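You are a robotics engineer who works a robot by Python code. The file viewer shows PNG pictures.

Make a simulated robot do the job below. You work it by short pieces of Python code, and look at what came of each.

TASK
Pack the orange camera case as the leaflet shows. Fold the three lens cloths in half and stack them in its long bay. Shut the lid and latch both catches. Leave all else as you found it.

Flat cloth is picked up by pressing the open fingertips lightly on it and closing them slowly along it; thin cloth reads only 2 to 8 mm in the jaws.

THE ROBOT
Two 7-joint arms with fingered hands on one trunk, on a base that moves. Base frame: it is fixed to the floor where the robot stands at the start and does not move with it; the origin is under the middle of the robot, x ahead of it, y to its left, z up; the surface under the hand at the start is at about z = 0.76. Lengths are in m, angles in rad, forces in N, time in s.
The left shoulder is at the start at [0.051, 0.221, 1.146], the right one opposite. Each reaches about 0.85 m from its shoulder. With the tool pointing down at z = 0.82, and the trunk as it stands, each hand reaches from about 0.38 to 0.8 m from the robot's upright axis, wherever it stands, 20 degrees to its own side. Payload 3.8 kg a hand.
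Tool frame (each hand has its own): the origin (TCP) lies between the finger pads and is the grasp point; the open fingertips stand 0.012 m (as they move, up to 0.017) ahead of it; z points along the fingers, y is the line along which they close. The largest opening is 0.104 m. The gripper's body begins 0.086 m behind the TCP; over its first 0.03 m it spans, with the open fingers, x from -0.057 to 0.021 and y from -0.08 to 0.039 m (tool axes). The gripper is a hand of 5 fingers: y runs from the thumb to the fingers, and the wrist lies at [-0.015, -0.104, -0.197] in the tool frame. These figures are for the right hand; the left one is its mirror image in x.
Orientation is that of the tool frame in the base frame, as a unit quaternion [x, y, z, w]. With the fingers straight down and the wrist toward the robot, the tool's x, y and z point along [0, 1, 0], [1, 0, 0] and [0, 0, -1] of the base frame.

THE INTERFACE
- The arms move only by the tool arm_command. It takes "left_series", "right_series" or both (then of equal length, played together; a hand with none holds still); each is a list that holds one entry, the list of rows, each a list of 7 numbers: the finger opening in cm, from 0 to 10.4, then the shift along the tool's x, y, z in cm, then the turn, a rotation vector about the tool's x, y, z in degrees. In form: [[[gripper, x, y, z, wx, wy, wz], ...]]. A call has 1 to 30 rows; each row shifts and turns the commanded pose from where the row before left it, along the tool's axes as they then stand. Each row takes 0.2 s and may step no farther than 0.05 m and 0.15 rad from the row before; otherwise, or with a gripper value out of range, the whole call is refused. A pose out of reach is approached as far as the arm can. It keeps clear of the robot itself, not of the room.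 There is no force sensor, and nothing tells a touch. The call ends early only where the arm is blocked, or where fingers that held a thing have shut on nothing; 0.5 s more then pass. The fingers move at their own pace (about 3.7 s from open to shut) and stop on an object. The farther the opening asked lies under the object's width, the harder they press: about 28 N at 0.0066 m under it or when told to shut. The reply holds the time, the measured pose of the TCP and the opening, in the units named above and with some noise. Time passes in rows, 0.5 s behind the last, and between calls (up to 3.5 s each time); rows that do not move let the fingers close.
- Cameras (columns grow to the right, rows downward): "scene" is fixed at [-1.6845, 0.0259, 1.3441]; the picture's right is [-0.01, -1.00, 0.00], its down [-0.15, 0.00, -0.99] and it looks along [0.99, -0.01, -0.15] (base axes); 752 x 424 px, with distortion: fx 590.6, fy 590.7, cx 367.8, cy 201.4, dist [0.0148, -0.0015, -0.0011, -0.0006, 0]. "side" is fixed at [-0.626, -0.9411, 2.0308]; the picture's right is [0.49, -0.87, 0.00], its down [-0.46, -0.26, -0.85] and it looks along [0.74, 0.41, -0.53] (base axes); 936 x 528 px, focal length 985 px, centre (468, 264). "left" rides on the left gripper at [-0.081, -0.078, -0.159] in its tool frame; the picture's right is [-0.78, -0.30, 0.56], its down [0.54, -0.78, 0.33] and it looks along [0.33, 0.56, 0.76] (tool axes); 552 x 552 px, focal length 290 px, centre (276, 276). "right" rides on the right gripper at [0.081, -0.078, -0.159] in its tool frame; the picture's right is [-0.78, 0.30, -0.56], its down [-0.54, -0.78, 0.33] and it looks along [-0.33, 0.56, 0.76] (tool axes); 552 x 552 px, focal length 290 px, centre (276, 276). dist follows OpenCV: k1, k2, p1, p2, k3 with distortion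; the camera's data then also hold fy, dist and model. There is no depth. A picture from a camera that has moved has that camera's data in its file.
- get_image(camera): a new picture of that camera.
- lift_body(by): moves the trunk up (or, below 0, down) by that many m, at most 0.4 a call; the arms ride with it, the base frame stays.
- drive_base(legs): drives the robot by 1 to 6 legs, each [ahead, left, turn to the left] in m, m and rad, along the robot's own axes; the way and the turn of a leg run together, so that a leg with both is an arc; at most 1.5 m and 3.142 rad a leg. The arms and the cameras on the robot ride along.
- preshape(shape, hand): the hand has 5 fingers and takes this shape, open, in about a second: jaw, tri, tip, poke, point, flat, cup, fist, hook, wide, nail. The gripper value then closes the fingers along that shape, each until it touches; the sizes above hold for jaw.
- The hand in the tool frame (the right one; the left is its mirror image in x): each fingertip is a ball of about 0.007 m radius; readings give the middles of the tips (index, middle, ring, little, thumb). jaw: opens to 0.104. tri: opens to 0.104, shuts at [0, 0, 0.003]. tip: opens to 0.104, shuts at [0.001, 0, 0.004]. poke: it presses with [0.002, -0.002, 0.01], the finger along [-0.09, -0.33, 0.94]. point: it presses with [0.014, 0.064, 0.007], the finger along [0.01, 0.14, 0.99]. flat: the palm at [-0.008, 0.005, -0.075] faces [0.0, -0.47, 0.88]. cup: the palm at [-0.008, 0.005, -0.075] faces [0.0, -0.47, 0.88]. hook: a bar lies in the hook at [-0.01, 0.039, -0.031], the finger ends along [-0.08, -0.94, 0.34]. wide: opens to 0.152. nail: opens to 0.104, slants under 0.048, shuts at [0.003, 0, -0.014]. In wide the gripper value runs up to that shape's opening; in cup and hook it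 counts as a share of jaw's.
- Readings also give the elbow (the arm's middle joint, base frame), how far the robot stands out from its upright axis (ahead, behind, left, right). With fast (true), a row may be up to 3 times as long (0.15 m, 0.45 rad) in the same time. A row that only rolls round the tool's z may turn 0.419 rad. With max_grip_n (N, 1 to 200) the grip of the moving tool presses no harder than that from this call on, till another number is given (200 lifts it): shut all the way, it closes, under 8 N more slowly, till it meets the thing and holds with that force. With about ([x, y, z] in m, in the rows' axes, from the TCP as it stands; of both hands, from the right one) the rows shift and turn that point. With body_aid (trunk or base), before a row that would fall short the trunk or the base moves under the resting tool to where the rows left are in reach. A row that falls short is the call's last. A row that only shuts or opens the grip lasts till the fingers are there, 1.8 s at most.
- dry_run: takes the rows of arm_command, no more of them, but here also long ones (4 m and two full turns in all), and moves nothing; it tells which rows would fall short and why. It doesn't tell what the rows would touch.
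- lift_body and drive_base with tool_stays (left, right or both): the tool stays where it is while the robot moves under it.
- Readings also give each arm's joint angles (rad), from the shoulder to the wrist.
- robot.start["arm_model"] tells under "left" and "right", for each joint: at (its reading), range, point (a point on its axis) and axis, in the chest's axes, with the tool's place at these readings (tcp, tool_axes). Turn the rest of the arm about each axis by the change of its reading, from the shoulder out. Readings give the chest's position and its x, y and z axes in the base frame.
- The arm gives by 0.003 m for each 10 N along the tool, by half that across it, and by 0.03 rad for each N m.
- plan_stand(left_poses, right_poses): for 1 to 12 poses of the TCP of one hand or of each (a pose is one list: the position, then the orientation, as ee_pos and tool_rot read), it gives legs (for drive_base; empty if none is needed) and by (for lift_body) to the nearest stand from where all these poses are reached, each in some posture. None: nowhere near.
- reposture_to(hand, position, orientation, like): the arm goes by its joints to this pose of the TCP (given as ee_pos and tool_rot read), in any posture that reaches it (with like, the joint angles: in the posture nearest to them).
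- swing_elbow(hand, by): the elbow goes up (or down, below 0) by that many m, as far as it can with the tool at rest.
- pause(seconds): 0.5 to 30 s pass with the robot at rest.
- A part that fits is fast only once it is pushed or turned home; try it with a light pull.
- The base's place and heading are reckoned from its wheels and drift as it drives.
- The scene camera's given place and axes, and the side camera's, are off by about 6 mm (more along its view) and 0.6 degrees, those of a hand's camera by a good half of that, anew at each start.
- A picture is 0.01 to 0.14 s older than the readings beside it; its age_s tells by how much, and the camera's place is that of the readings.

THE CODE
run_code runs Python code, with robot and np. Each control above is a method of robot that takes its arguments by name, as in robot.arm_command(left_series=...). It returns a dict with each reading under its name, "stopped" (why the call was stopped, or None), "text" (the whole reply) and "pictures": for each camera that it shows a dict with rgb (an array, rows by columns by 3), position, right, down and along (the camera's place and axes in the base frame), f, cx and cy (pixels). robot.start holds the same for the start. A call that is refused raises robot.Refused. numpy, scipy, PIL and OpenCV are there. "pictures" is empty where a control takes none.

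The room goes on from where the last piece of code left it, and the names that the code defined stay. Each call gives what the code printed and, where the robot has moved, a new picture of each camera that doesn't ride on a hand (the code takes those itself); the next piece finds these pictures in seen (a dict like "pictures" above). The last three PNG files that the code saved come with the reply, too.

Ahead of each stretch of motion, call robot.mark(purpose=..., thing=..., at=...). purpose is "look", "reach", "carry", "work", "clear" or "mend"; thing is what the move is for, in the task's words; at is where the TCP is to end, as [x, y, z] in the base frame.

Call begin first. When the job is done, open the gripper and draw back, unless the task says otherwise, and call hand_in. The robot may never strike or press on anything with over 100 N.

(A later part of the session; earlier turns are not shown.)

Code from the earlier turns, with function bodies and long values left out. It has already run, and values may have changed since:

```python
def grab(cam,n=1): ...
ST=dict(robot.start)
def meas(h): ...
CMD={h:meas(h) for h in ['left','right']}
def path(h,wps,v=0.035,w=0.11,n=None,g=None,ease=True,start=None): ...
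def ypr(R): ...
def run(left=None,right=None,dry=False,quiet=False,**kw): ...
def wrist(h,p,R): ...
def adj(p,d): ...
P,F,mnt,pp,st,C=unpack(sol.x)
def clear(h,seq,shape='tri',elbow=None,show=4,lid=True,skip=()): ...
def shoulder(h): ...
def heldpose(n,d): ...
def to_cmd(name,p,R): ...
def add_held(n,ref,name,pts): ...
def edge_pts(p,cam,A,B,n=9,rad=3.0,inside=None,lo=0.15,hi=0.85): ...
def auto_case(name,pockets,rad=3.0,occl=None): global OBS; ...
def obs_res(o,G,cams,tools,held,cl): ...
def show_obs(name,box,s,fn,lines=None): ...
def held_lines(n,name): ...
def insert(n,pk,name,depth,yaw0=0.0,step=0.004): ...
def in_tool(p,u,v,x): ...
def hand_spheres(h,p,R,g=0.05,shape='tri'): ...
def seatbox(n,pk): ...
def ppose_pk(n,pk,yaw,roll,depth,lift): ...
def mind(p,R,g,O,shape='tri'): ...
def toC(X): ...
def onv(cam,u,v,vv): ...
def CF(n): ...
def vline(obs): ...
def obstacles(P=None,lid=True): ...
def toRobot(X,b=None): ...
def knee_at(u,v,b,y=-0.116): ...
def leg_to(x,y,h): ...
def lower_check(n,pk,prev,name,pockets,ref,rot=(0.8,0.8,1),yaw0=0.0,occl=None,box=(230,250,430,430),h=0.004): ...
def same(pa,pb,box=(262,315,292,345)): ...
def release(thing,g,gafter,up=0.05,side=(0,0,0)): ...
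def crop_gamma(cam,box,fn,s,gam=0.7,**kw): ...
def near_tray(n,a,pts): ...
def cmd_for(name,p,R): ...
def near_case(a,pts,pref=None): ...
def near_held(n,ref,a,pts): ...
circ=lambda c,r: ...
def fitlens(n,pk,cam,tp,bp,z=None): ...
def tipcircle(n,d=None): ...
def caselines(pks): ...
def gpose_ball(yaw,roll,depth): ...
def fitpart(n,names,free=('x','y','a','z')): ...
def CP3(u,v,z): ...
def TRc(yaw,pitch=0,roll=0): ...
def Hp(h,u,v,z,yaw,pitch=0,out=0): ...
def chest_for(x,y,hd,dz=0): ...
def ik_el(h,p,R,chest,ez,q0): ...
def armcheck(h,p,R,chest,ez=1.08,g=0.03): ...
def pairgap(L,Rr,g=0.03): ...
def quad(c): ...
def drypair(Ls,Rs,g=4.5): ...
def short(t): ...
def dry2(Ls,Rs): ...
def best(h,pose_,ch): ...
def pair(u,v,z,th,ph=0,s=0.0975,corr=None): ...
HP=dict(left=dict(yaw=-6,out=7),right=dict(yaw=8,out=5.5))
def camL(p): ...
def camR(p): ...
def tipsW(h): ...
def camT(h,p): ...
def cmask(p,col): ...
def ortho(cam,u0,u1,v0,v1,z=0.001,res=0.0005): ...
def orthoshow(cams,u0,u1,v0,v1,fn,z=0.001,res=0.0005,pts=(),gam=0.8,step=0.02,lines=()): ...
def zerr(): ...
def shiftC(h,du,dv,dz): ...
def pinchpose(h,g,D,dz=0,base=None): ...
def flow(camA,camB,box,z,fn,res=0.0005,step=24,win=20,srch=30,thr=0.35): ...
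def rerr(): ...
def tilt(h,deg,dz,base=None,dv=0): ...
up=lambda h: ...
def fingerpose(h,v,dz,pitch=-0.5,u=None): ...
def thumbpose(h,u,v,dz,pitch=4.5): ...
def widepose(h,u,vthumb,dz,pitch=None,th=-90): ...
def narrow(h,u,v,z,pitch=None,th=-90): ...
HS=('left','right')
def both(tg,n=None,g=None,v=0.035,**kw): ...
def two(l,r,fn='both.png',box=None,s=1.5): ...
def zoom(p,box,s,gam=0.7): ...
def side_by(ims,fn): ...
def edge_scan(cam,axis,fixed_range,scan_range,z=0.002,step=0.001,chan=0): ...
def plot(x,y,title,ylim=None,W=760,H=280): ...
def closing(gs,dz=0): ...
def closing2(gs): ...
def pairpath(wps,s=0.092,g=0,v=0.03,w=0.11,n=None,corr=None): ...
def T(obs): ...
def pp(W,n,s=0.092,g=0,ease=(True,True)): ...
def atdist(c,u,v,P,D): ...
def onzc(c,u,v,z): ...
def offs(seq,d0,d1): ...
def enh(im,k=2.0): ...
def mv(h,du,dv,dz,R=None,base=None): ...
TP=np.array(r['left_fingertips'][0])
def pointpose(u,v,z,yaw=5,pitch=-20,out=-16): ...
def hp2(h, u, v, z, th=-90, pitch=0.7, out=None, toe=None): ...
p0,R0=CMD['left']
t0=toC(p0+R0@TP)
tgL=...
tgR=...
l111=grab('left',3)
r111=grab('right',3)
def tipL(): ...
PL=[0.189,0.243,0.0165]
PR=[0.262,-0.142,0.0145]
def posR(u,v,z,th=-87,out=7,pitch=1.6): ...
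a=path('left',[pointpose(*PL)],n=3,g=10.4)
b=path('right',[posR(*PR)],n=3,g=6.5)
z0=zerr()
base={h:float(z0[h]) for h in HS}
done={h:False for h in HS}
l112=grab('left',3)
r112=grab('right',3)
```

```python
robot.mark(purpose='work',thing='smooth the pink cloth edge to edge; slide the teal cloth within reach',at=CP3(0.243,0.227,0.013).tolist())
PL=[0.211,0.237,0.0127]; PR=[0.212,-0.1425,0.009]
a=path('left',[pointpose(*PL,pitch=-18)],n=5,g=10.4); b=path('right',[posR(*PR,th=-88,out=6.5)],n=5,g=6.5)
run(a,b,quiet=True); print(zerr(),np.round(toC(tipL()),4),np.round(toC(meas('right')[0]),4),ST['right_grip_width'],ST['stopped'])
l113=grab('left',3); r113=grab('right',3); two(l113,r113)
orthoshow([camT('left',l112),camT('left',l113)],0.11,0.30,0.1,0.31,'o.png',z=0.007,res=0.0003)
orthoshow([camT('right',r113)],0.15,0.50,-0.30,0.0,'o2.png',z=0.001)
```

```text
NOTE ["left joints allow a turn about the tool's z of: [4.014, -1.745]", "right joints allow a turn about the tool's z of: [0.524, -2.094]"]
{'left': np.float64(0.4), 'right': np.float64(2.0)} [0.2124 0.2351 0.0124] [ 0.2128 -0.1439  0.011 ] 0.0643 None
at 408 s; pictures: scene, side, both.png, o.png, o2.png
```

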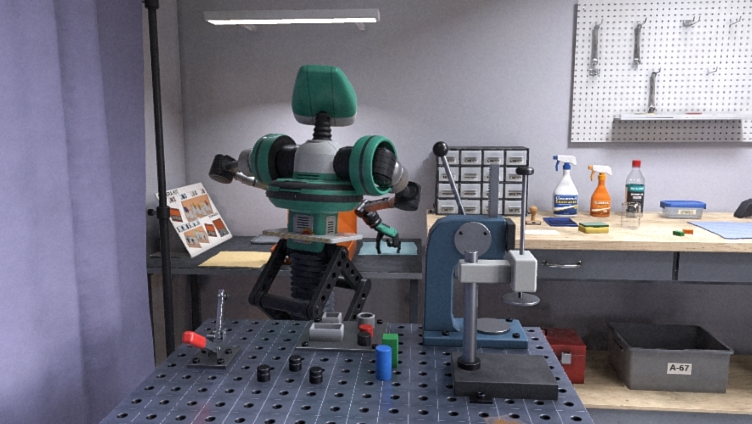

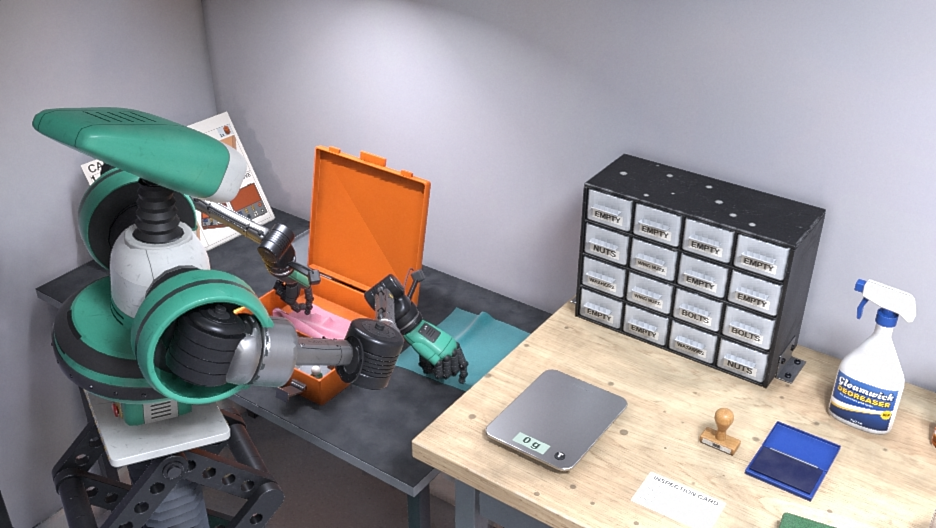

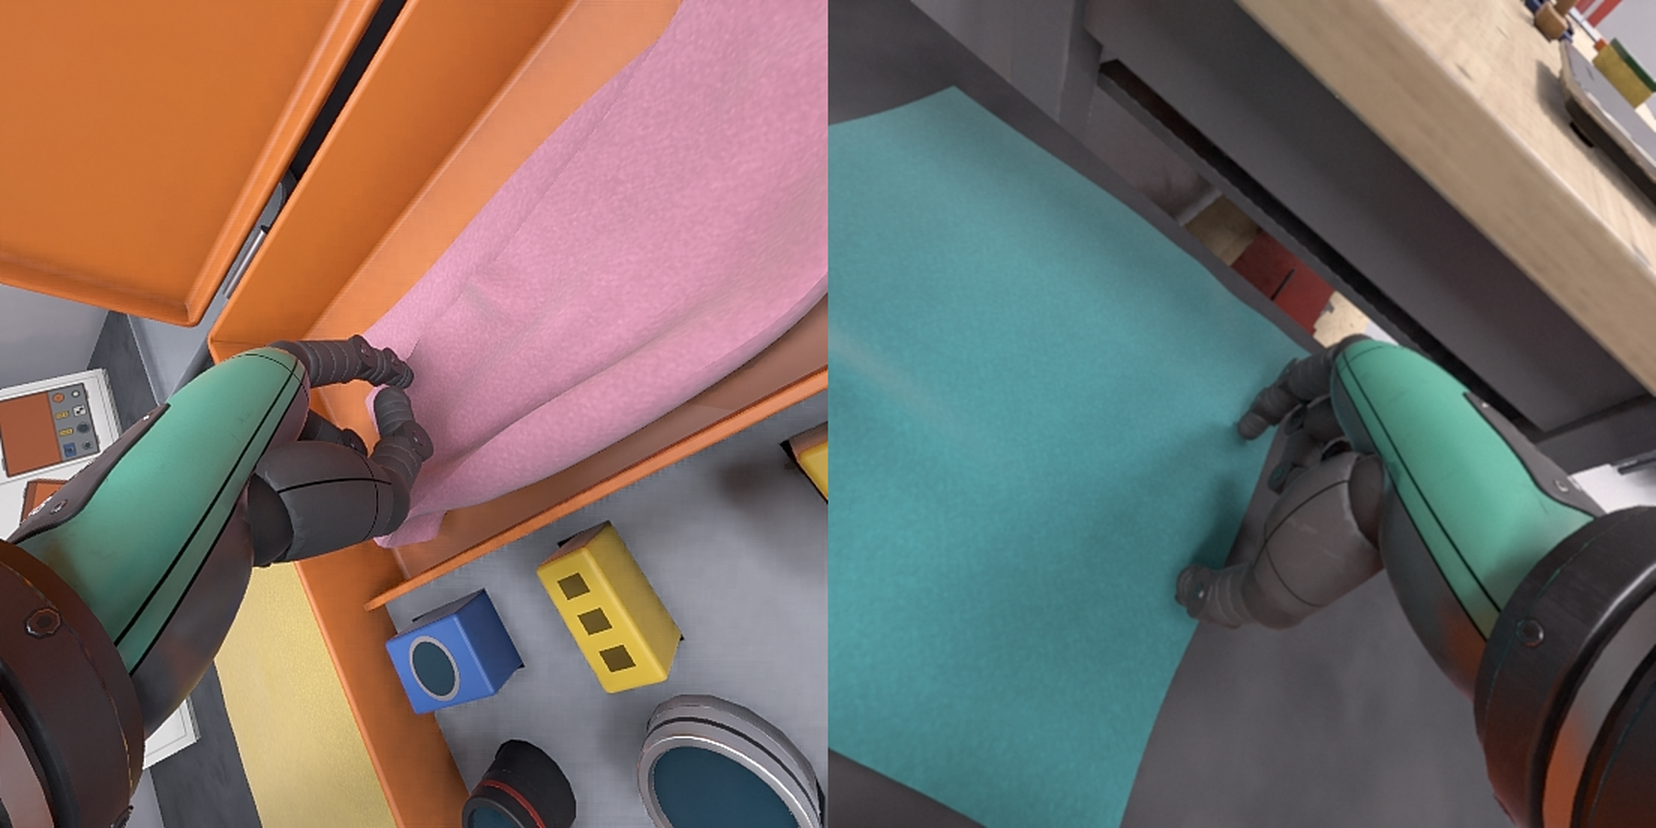

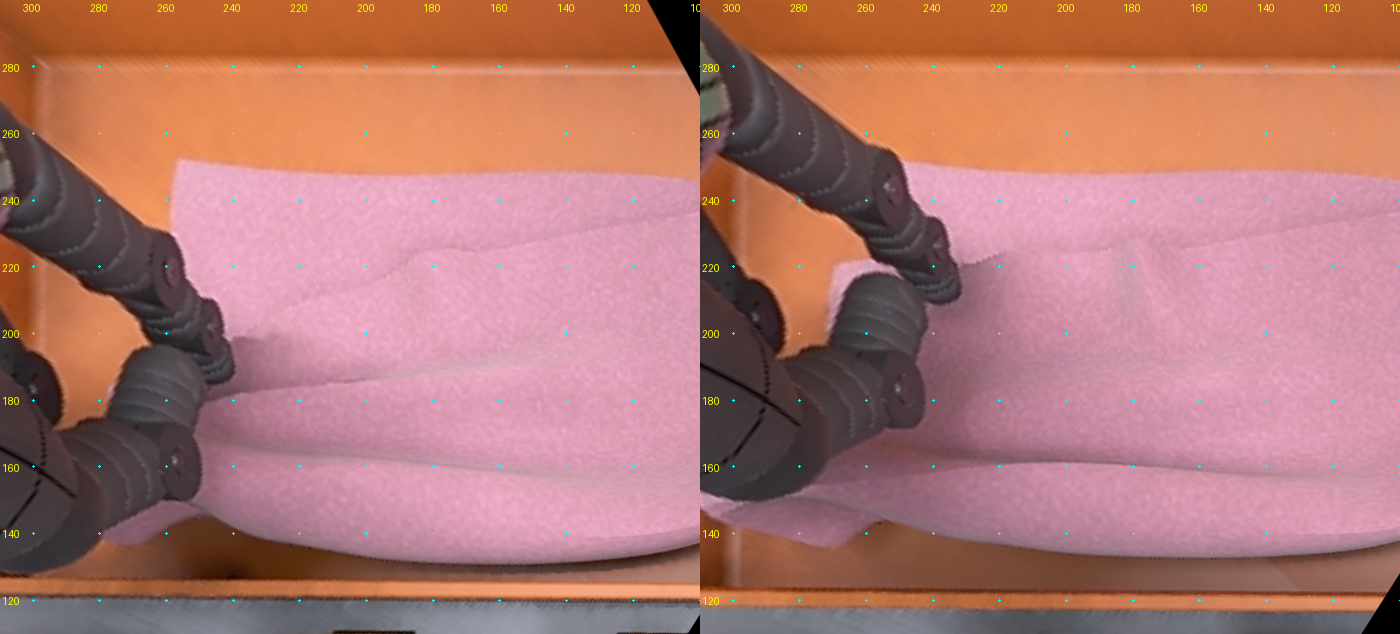

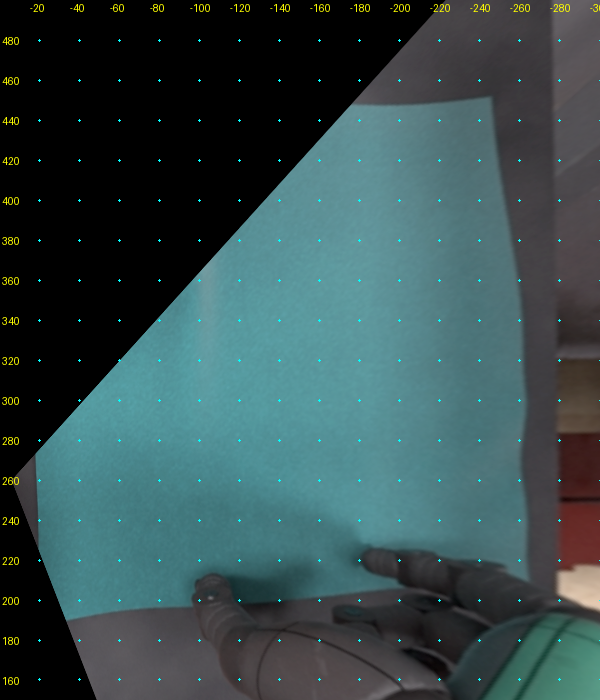

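```python
S113=grab('side',5); C113=grab('scene',5)
side_by([zoom(S113,(390,290,540,400),7,0.8),zoom(C113,(355,225,425,265),8)],'z2.png')
orthoshow([adj(S113,mnt['S'])],0.15,0.50,-0.30,0.0,'o2.png',z=0.001)
flow(camT('right',r112),camT('right',r113),(0.20,0.46,-0.28,-0.01),0.001,'f1.png',step=30,win=24,srch=110,thr=0.3)
```

```text
at 408 s; pictures: z2.png, o2.png, f1.png
```

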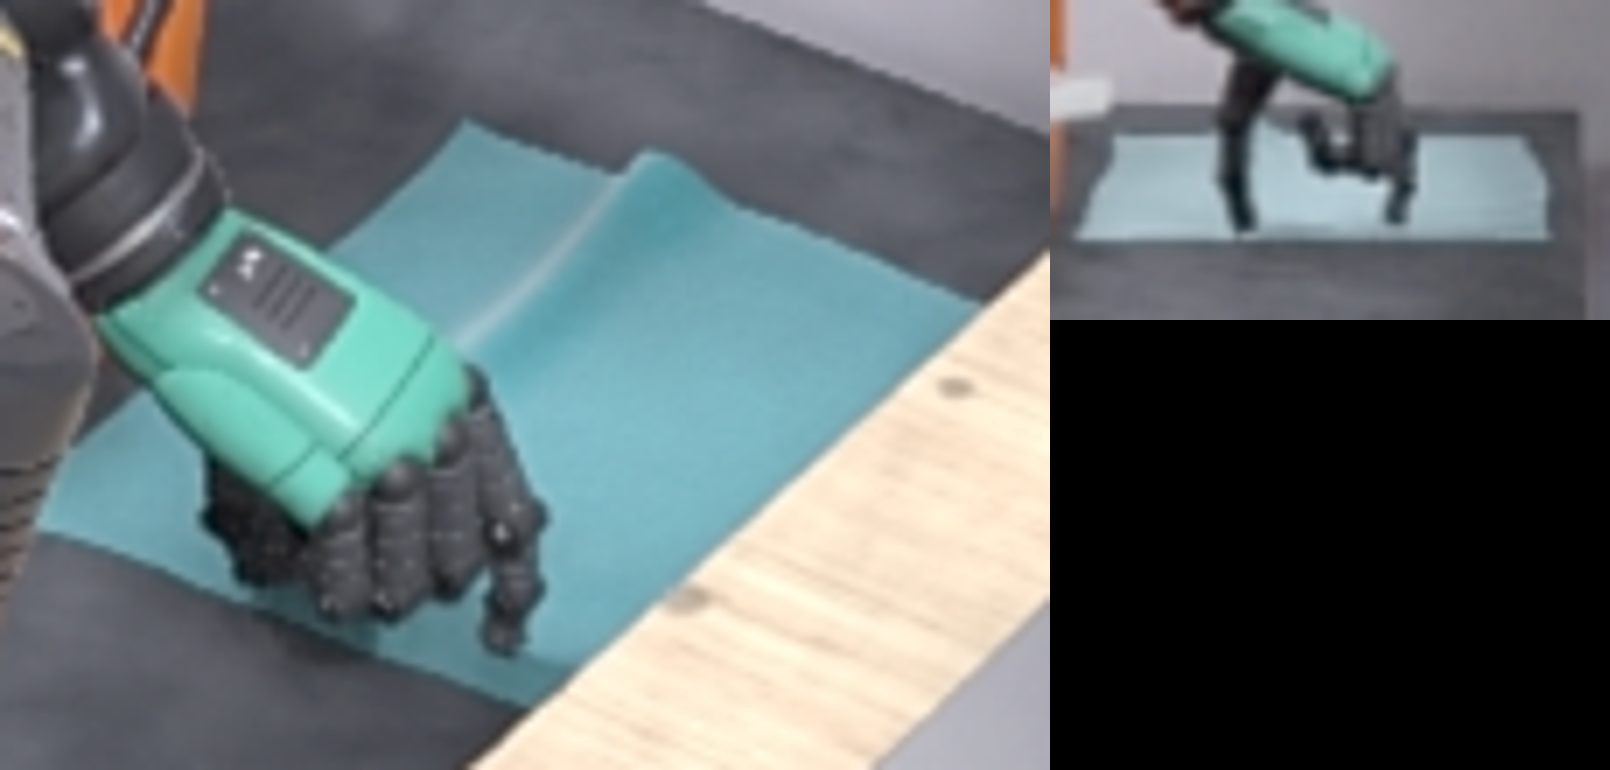

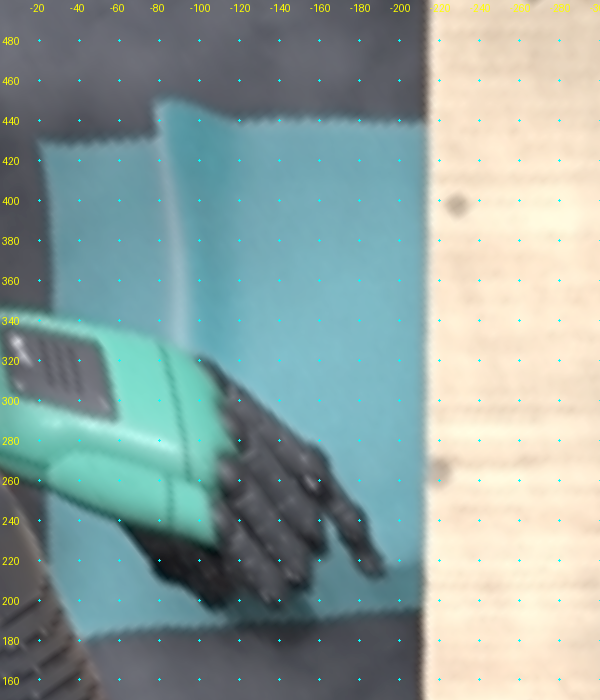

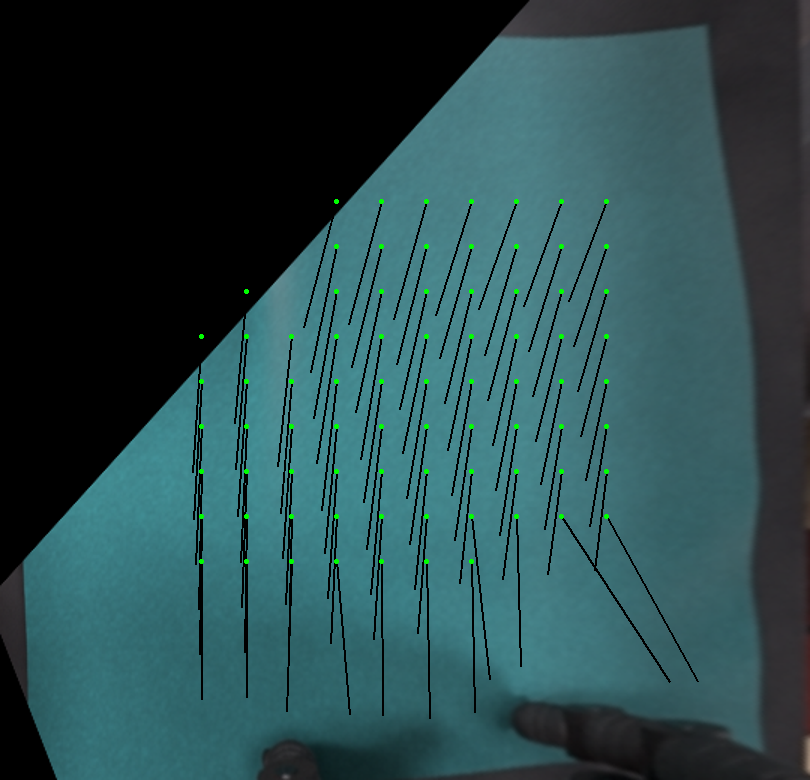

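```python
PL=[0.240,0.229,0.0122]
a=path('left',[pointpose(*PL,pitch=-15)],n=7,g=10.4)
b=[(*posR(0.212,-0.1425,0.0082,th=-88,out=6.5,pitch=0.2),6.5)]
b+=path('right',[posR(0.185,-0.1435,0.0084,th=-94.5,out=6,pitch=0.2)],n=6,g=6.5,start=b[0][:2])
print(dry2(a,b))
run(a,b,quiet=True); print(zerr(),np.round(toC(tipL()),4),np.round(toC(meas('right')[0]),4),ST['right_grip_width'],ST['stopped'],ST['right_fingertips'])
l114=grab('left',3); r114=grab('right',3); two(l114,r114); S114=grab('side',3)
orthoshow([camT('left',l114)],0.11,0.30,0.03,0.31,'o.png',z=0.007,res=0.0003)
orthoshow([camT('right',r114),adj(S114,mnt['S'])],0.12,0.47,-0.30,0.0,'o2.png',z=0.001)
```

```text
every row is in reach
NOTE ["left joints allow a turn about the tool's z of: [4.014, -1.745]", "right joints allow a turn about the tool's z of: [0.873, -2.269]"]
{'left': np.float64(0.9), 'right': np.float64(2.3)} [0.2403 0.2284 0.0139] [ 0.1857 -0.1445  0.0107] 0.053 None [[0.0008, 0.0281, 0.003], [-0.0092, -0.0045, -0.0486], [-0.0252, -0.0077, -0.0575], [-0.0359, -0.0078, -0.0636], [0.0028, -0.0359, 0.0028]]
at 411 s; pictures: scene, side, both.png, o.png, o2.png
```

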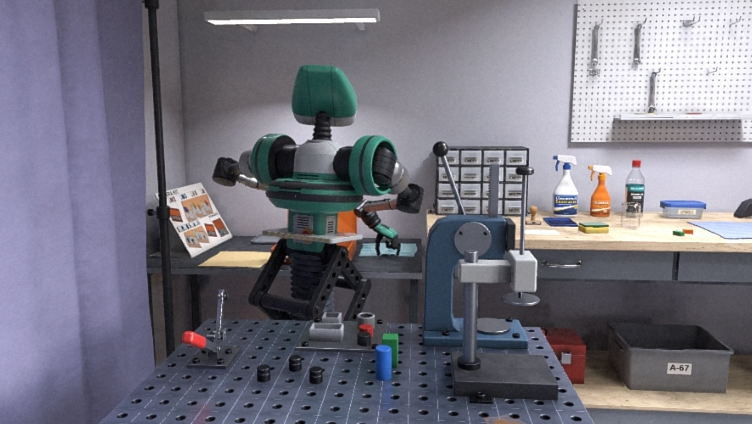

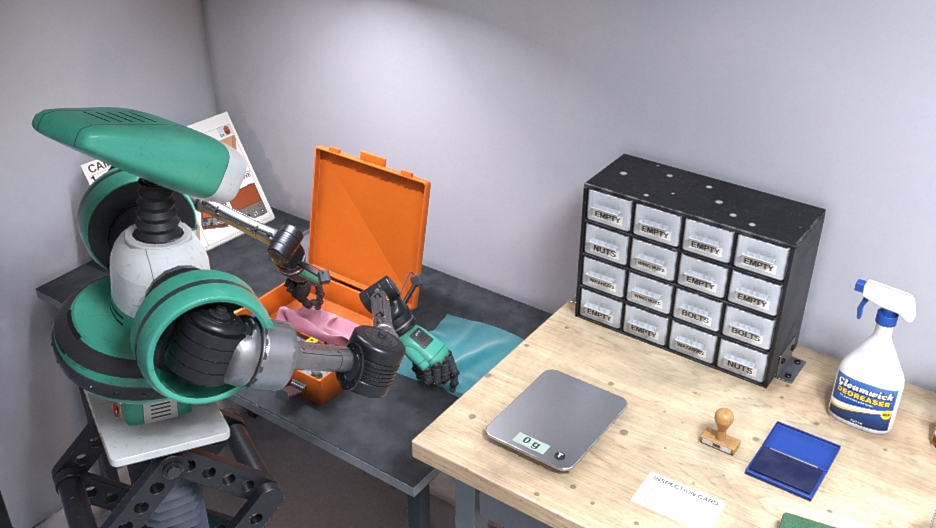

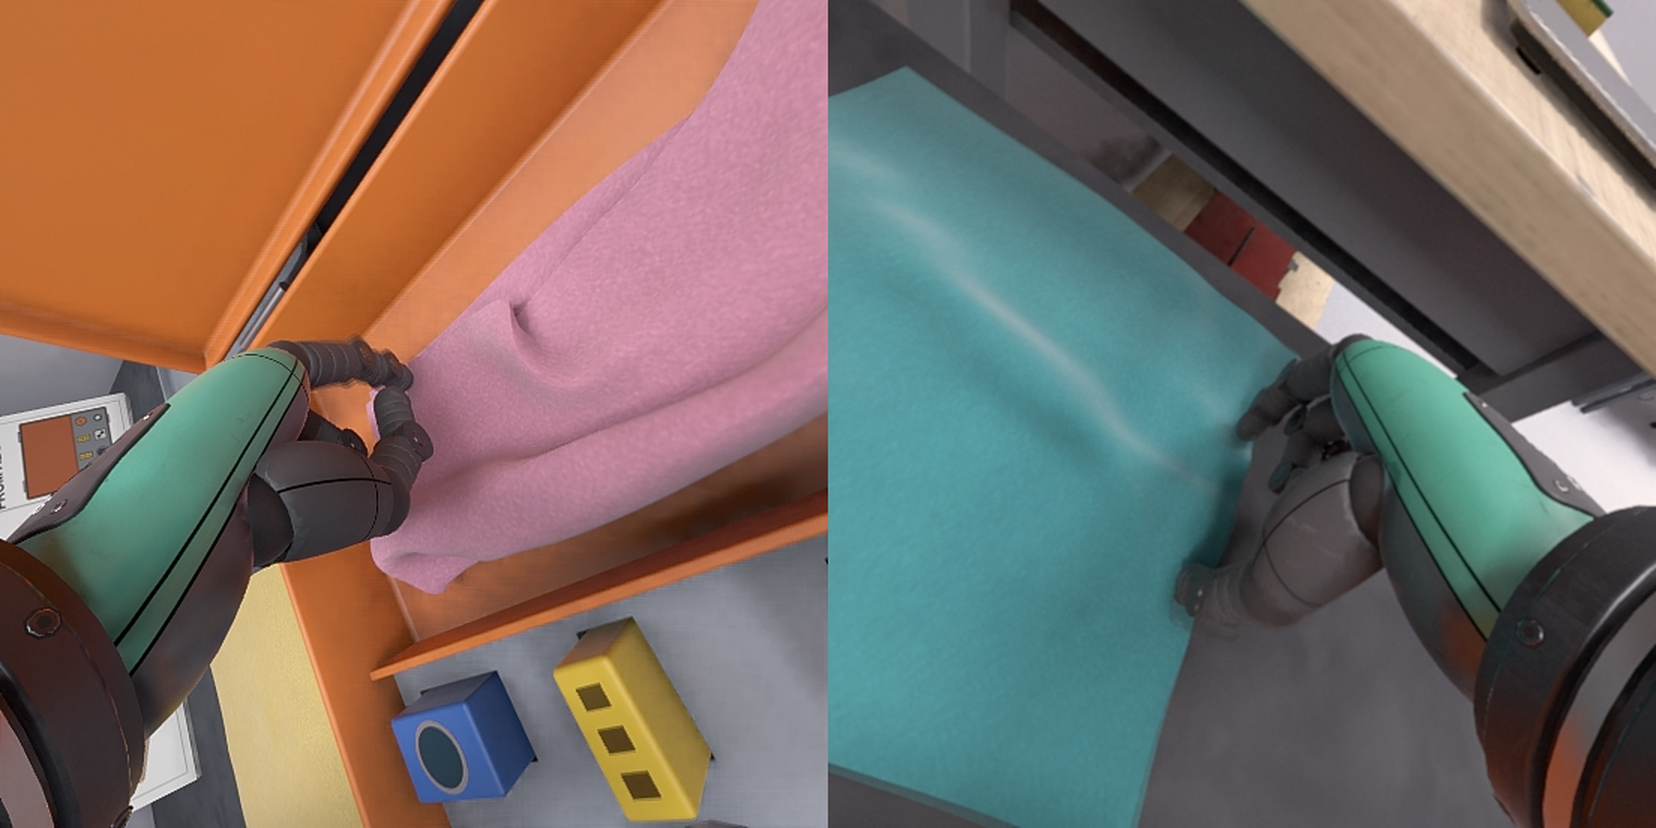

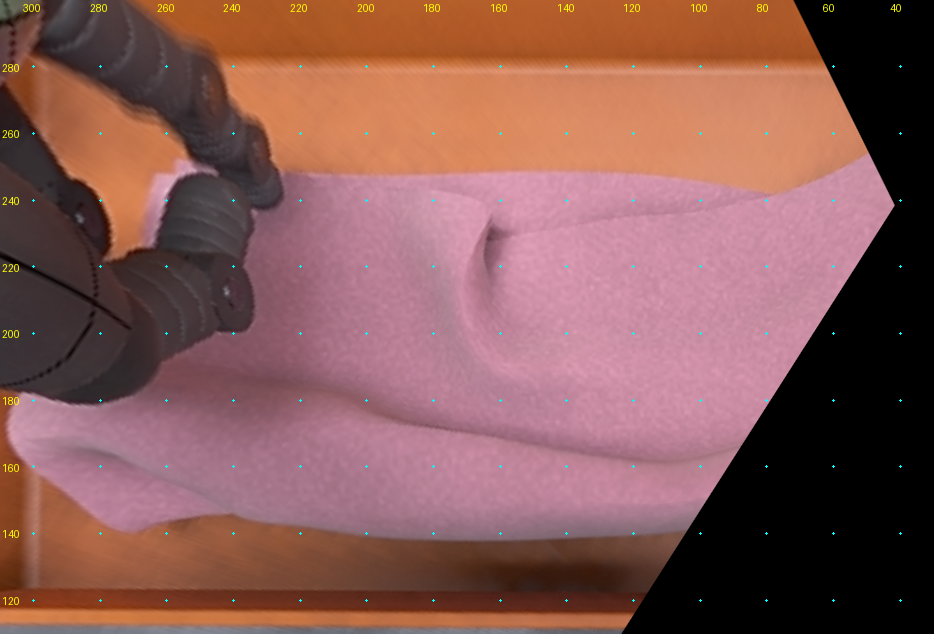

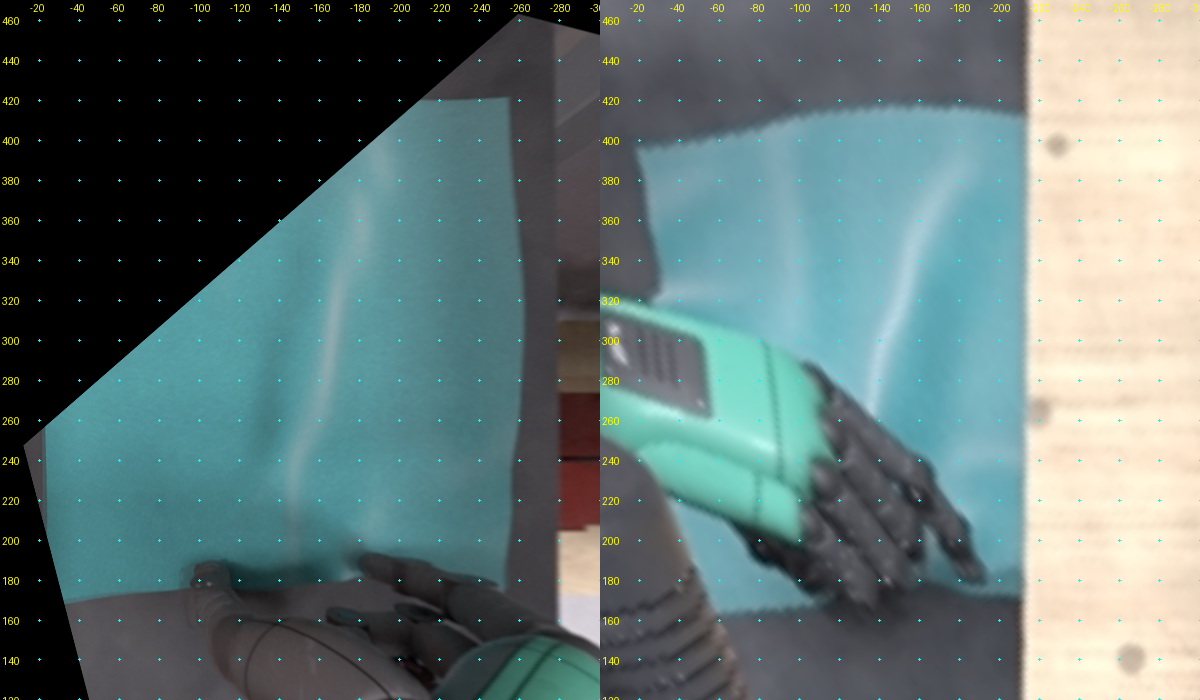

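```python
robot.mark(purpose='reach',thing='teal lens cloth, near end of its centre line',at=CP3(0.203,-0.141,0.011).tolist())
tgL=[pointpose(0.236,0.229,0.04,pitch=-14,out=-14),pointpose(0.232,0.215,0.085,yaw=-4,pitch=-9,out=-6),pointpose(0.235,0.18,0.125,yaw=-18,pitch=-3,out=3)]
a=path('left',tgL,n=7,g=10.4)
tgR=[posR(0.187,-0.1435,0.022,th=-94.5,out=6,pitch=0.4),posR(0.202,-0.142,0.024,th=-95,out=6,pitch=0.6),posR(0.203,-0.1415,0.0092,th=-95,out=6,pitch=0.7)]
b=path('right',tgR,n=7,g=6.5)
print(dry2(a,b)); print([round(float(pairgap(x[:2],y[:2])),3) for x,y in zip(a,b)])
run(a,b,quiet=True); print(zerr(),np.round(toC(meas('right')[0]),4),ST['right_grip_width'],ST['stopped'],ST['right_fingertips'])
l115=grab('left',3); r115=grab('right',3); two(l115,r115); S115=grab('side',3)
orthoshow([camT('left',l115)],0.11,0.30,0.0,0.31,'o.png',z=0.007,res=0.0003)
orthoshow([camT('right',r115),adj(S115,mnt['S'])],0.12,0.47,-0.30,0.0,'o2.png',z=0.001)
```

```text
every row is in reach
Traceback (most recent call last):
  File "code200", line 7, in <module>
    print(dry2(a,b)); print([round(float(pairgap(x[:2],y[:2])),3) for x,y in zip(a,b)])
                                   ~~~~~^^^^^^^^^^^^^^^^^^^^^^
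TypeError: float() argument must be a string or a real number, not 'tuple'
at 411 s; pictures: scene, side
```

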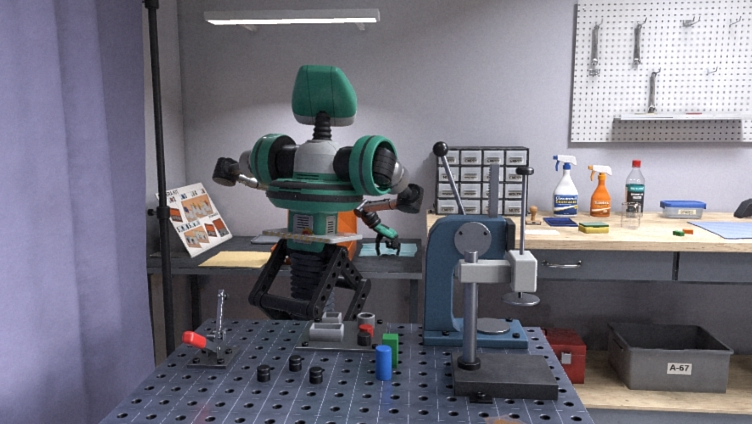

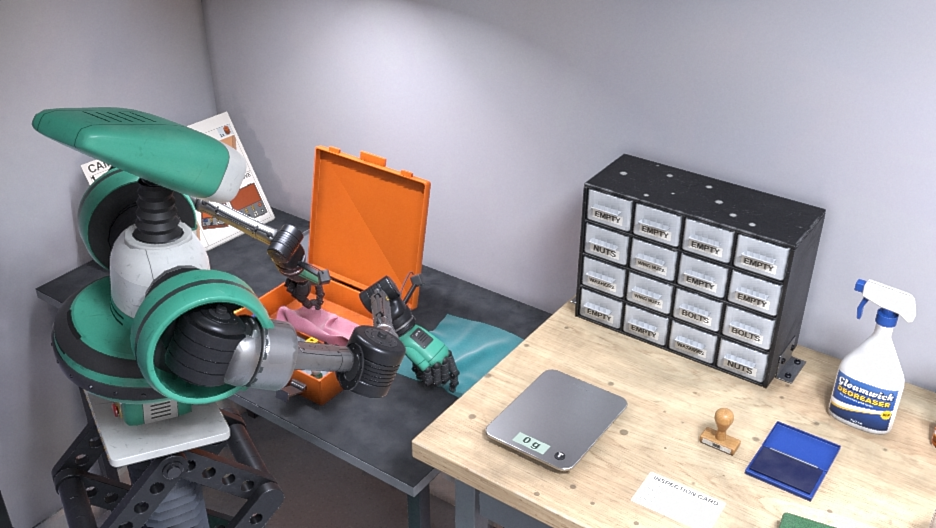

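```python
def gaps(a,b): return [round(float(pairgap(x[:2],y[:2])[0]),3) for x,y in zip(a,b)]
G_=gaps(a,b); print(G_)
assert min(G_)>0.02
run(a,b,quiet=True); print(zerr(),np.round(toC(meas('right')[0]),4),ST['right_grip_width'],ST['stopped'],ST['right_fingertips'])
l115=grab('left',3); r115=grab('right',3); two(l115,r115); S115=grab('side',3)
orthoshow([camT('left',l115)],0.11,0.30,0.0,0.31,'o.png',z=0.007,res=0.0003)
orthoshow([camT('right',r115),adj(S115,mnt['S'])],0.12,0.47,-0.30,0.0,'o2.png',z=0.001)
```

```text
[0.058, 0.072, 0.092, 0.113, 0.131, 0.145, 0.151]
NOTE ["left joints allow a turn about the tool's z of: [0.349, -1.92]", "right joints allow a turn about the tool's z of: [0.524, -2.094]"]
{'left': np.float64(0.3), 'right': np.float64(1.7)} [ 0.2032 -0.1427  0.0109] 0.0643 None [[-0.0002, 0.0385, 0.0043], [-0.0088, -0.0046, -0.0474], [-0.0254, -0.0075, -0.0553], [-0.0355, -0.0078, -0.0622], [0.0005, -0.0402, 0.0035]]
at 413 s; pictures: scene, side, both.png, o.png, o2.png
```

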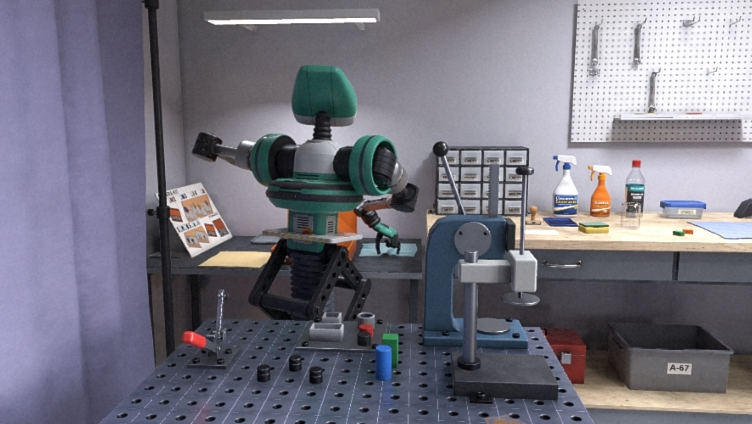

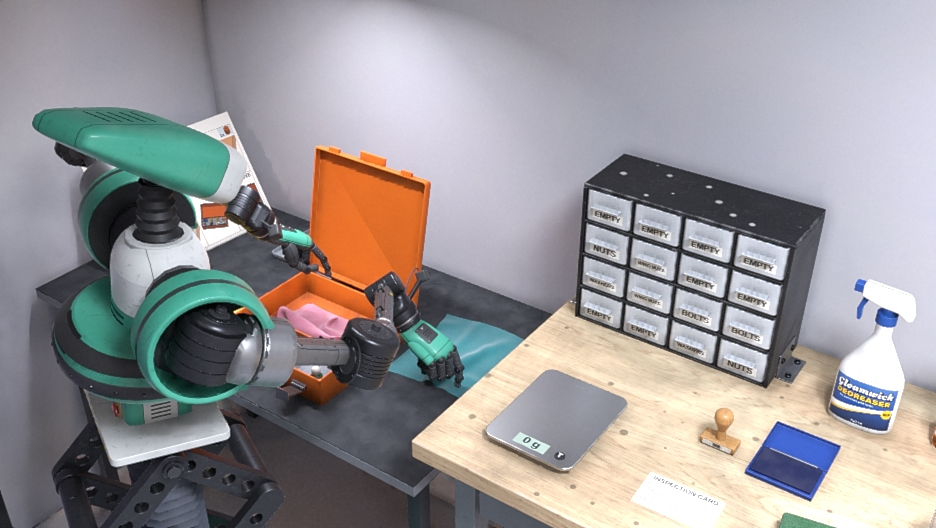

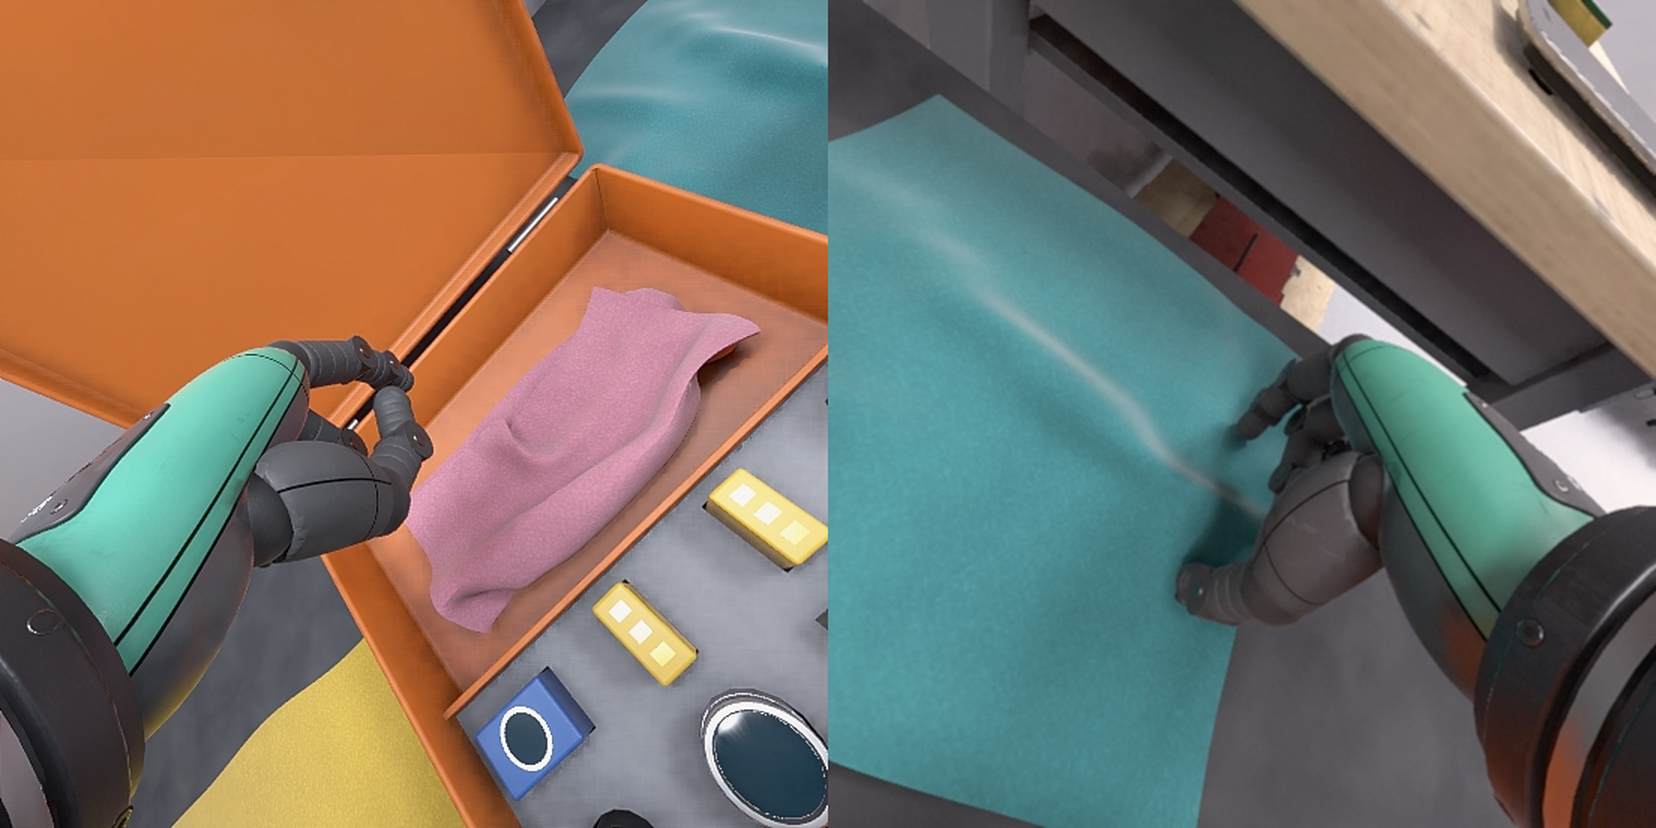

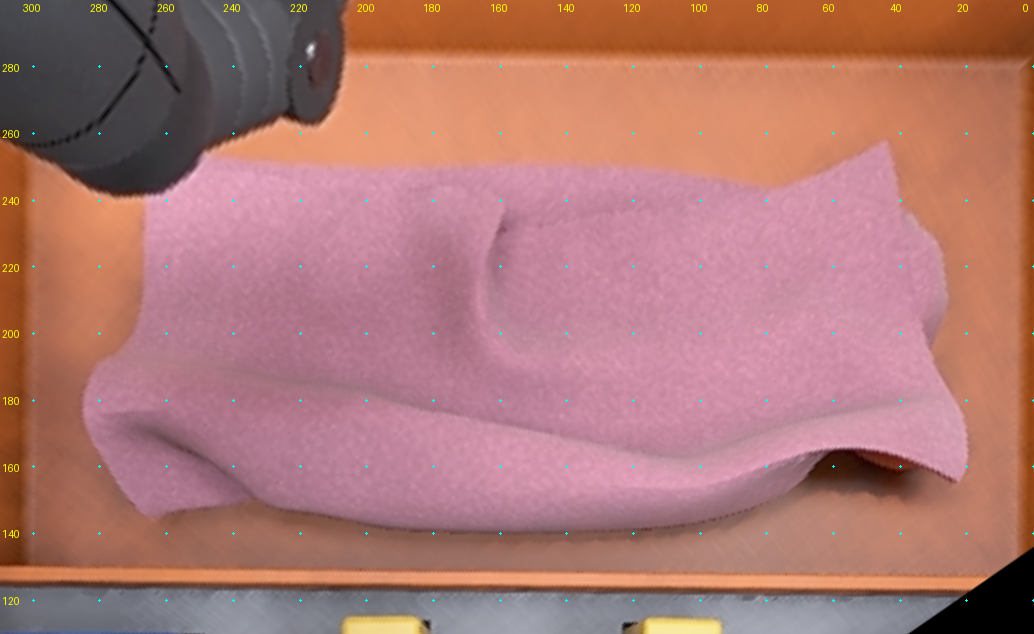

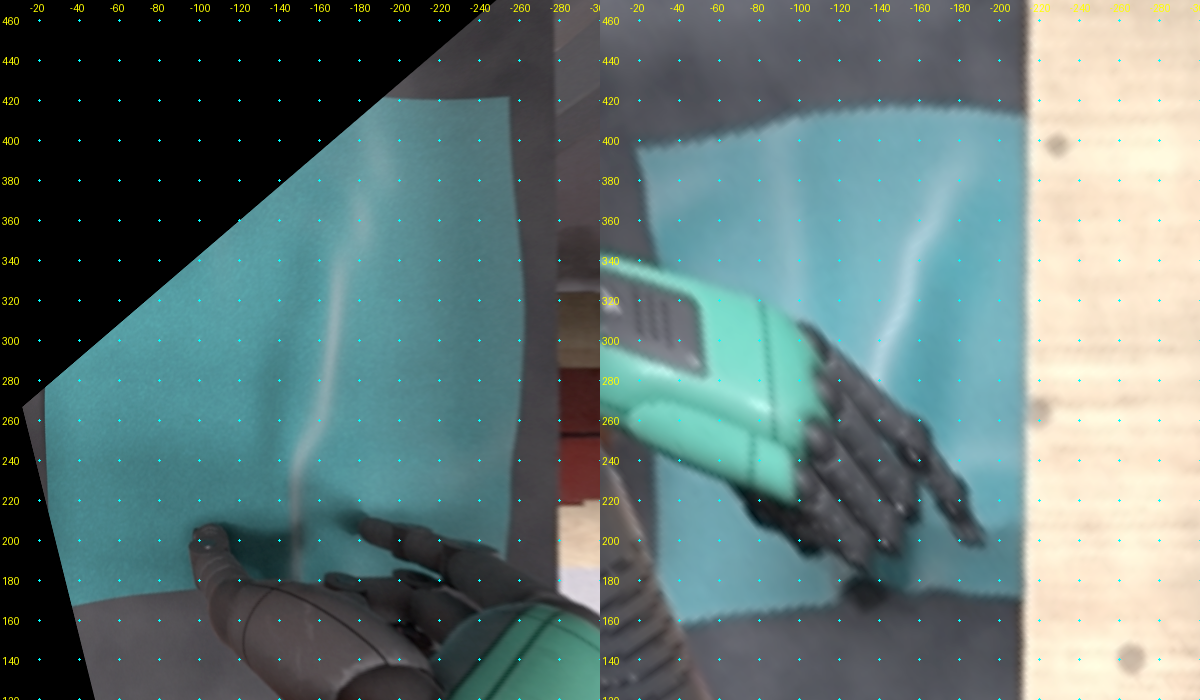

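```python
robot.mark(purpose='work',thing='pinch the teal lens cloth at its centre line',at=CP3(0.203,-0.141,0.011).tolist())
P=posR(0.203,-0.1405,0.0092,th=-95,out=6,pitch=0.9)
b=[(*P,g) for g in (5.9,5.3,4.7,4.1,3.5,2.9,2.3)]
run(None,b,quiet=True); print(zerr(),ST['right_grip_width'],ST['stopped'],ST['right_fingertips'])
r116=grab('right',2); S116=grab('side',2)
side_by([zoom(r116,(120,150,400,450),3.5,0.8),zoom(S116,(380,300,520,420),5,0.8)],'z.png')
orthoshow([camT('right',r116),adj(S116,mnt['S'])],0.12,0.47,-0.30,0.0,'o2.png',z=0.001)
```

```text
NOTE ["right joints allow a turn about the tool's z of: [0.524, -2.094]", 'stopped in row 5 (right hand): the held thing left the tool; the commanded pose is now the measured one']
STOPPED stopped in row 5 (right hand): the held thing left the tool; the commanded pose is now the measured one
{'left': np.float64(0.1), 'right': np.float64(2.1)} 0.0333 stopped in row 5 (right hand): the held thing left the tool; the commanded pose is now the measured one [[-0.0013, 0.0284, 0.0047], [-0.0088, -0.0046, -0.0474], [-0.0253, -0.0077, -0.0559], [-0.036, -0.0089, -0.0617], [0.0009, -0.0256, 0.0028]]
at 416 s; pictures: scene, side, z.png, o2.png
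```

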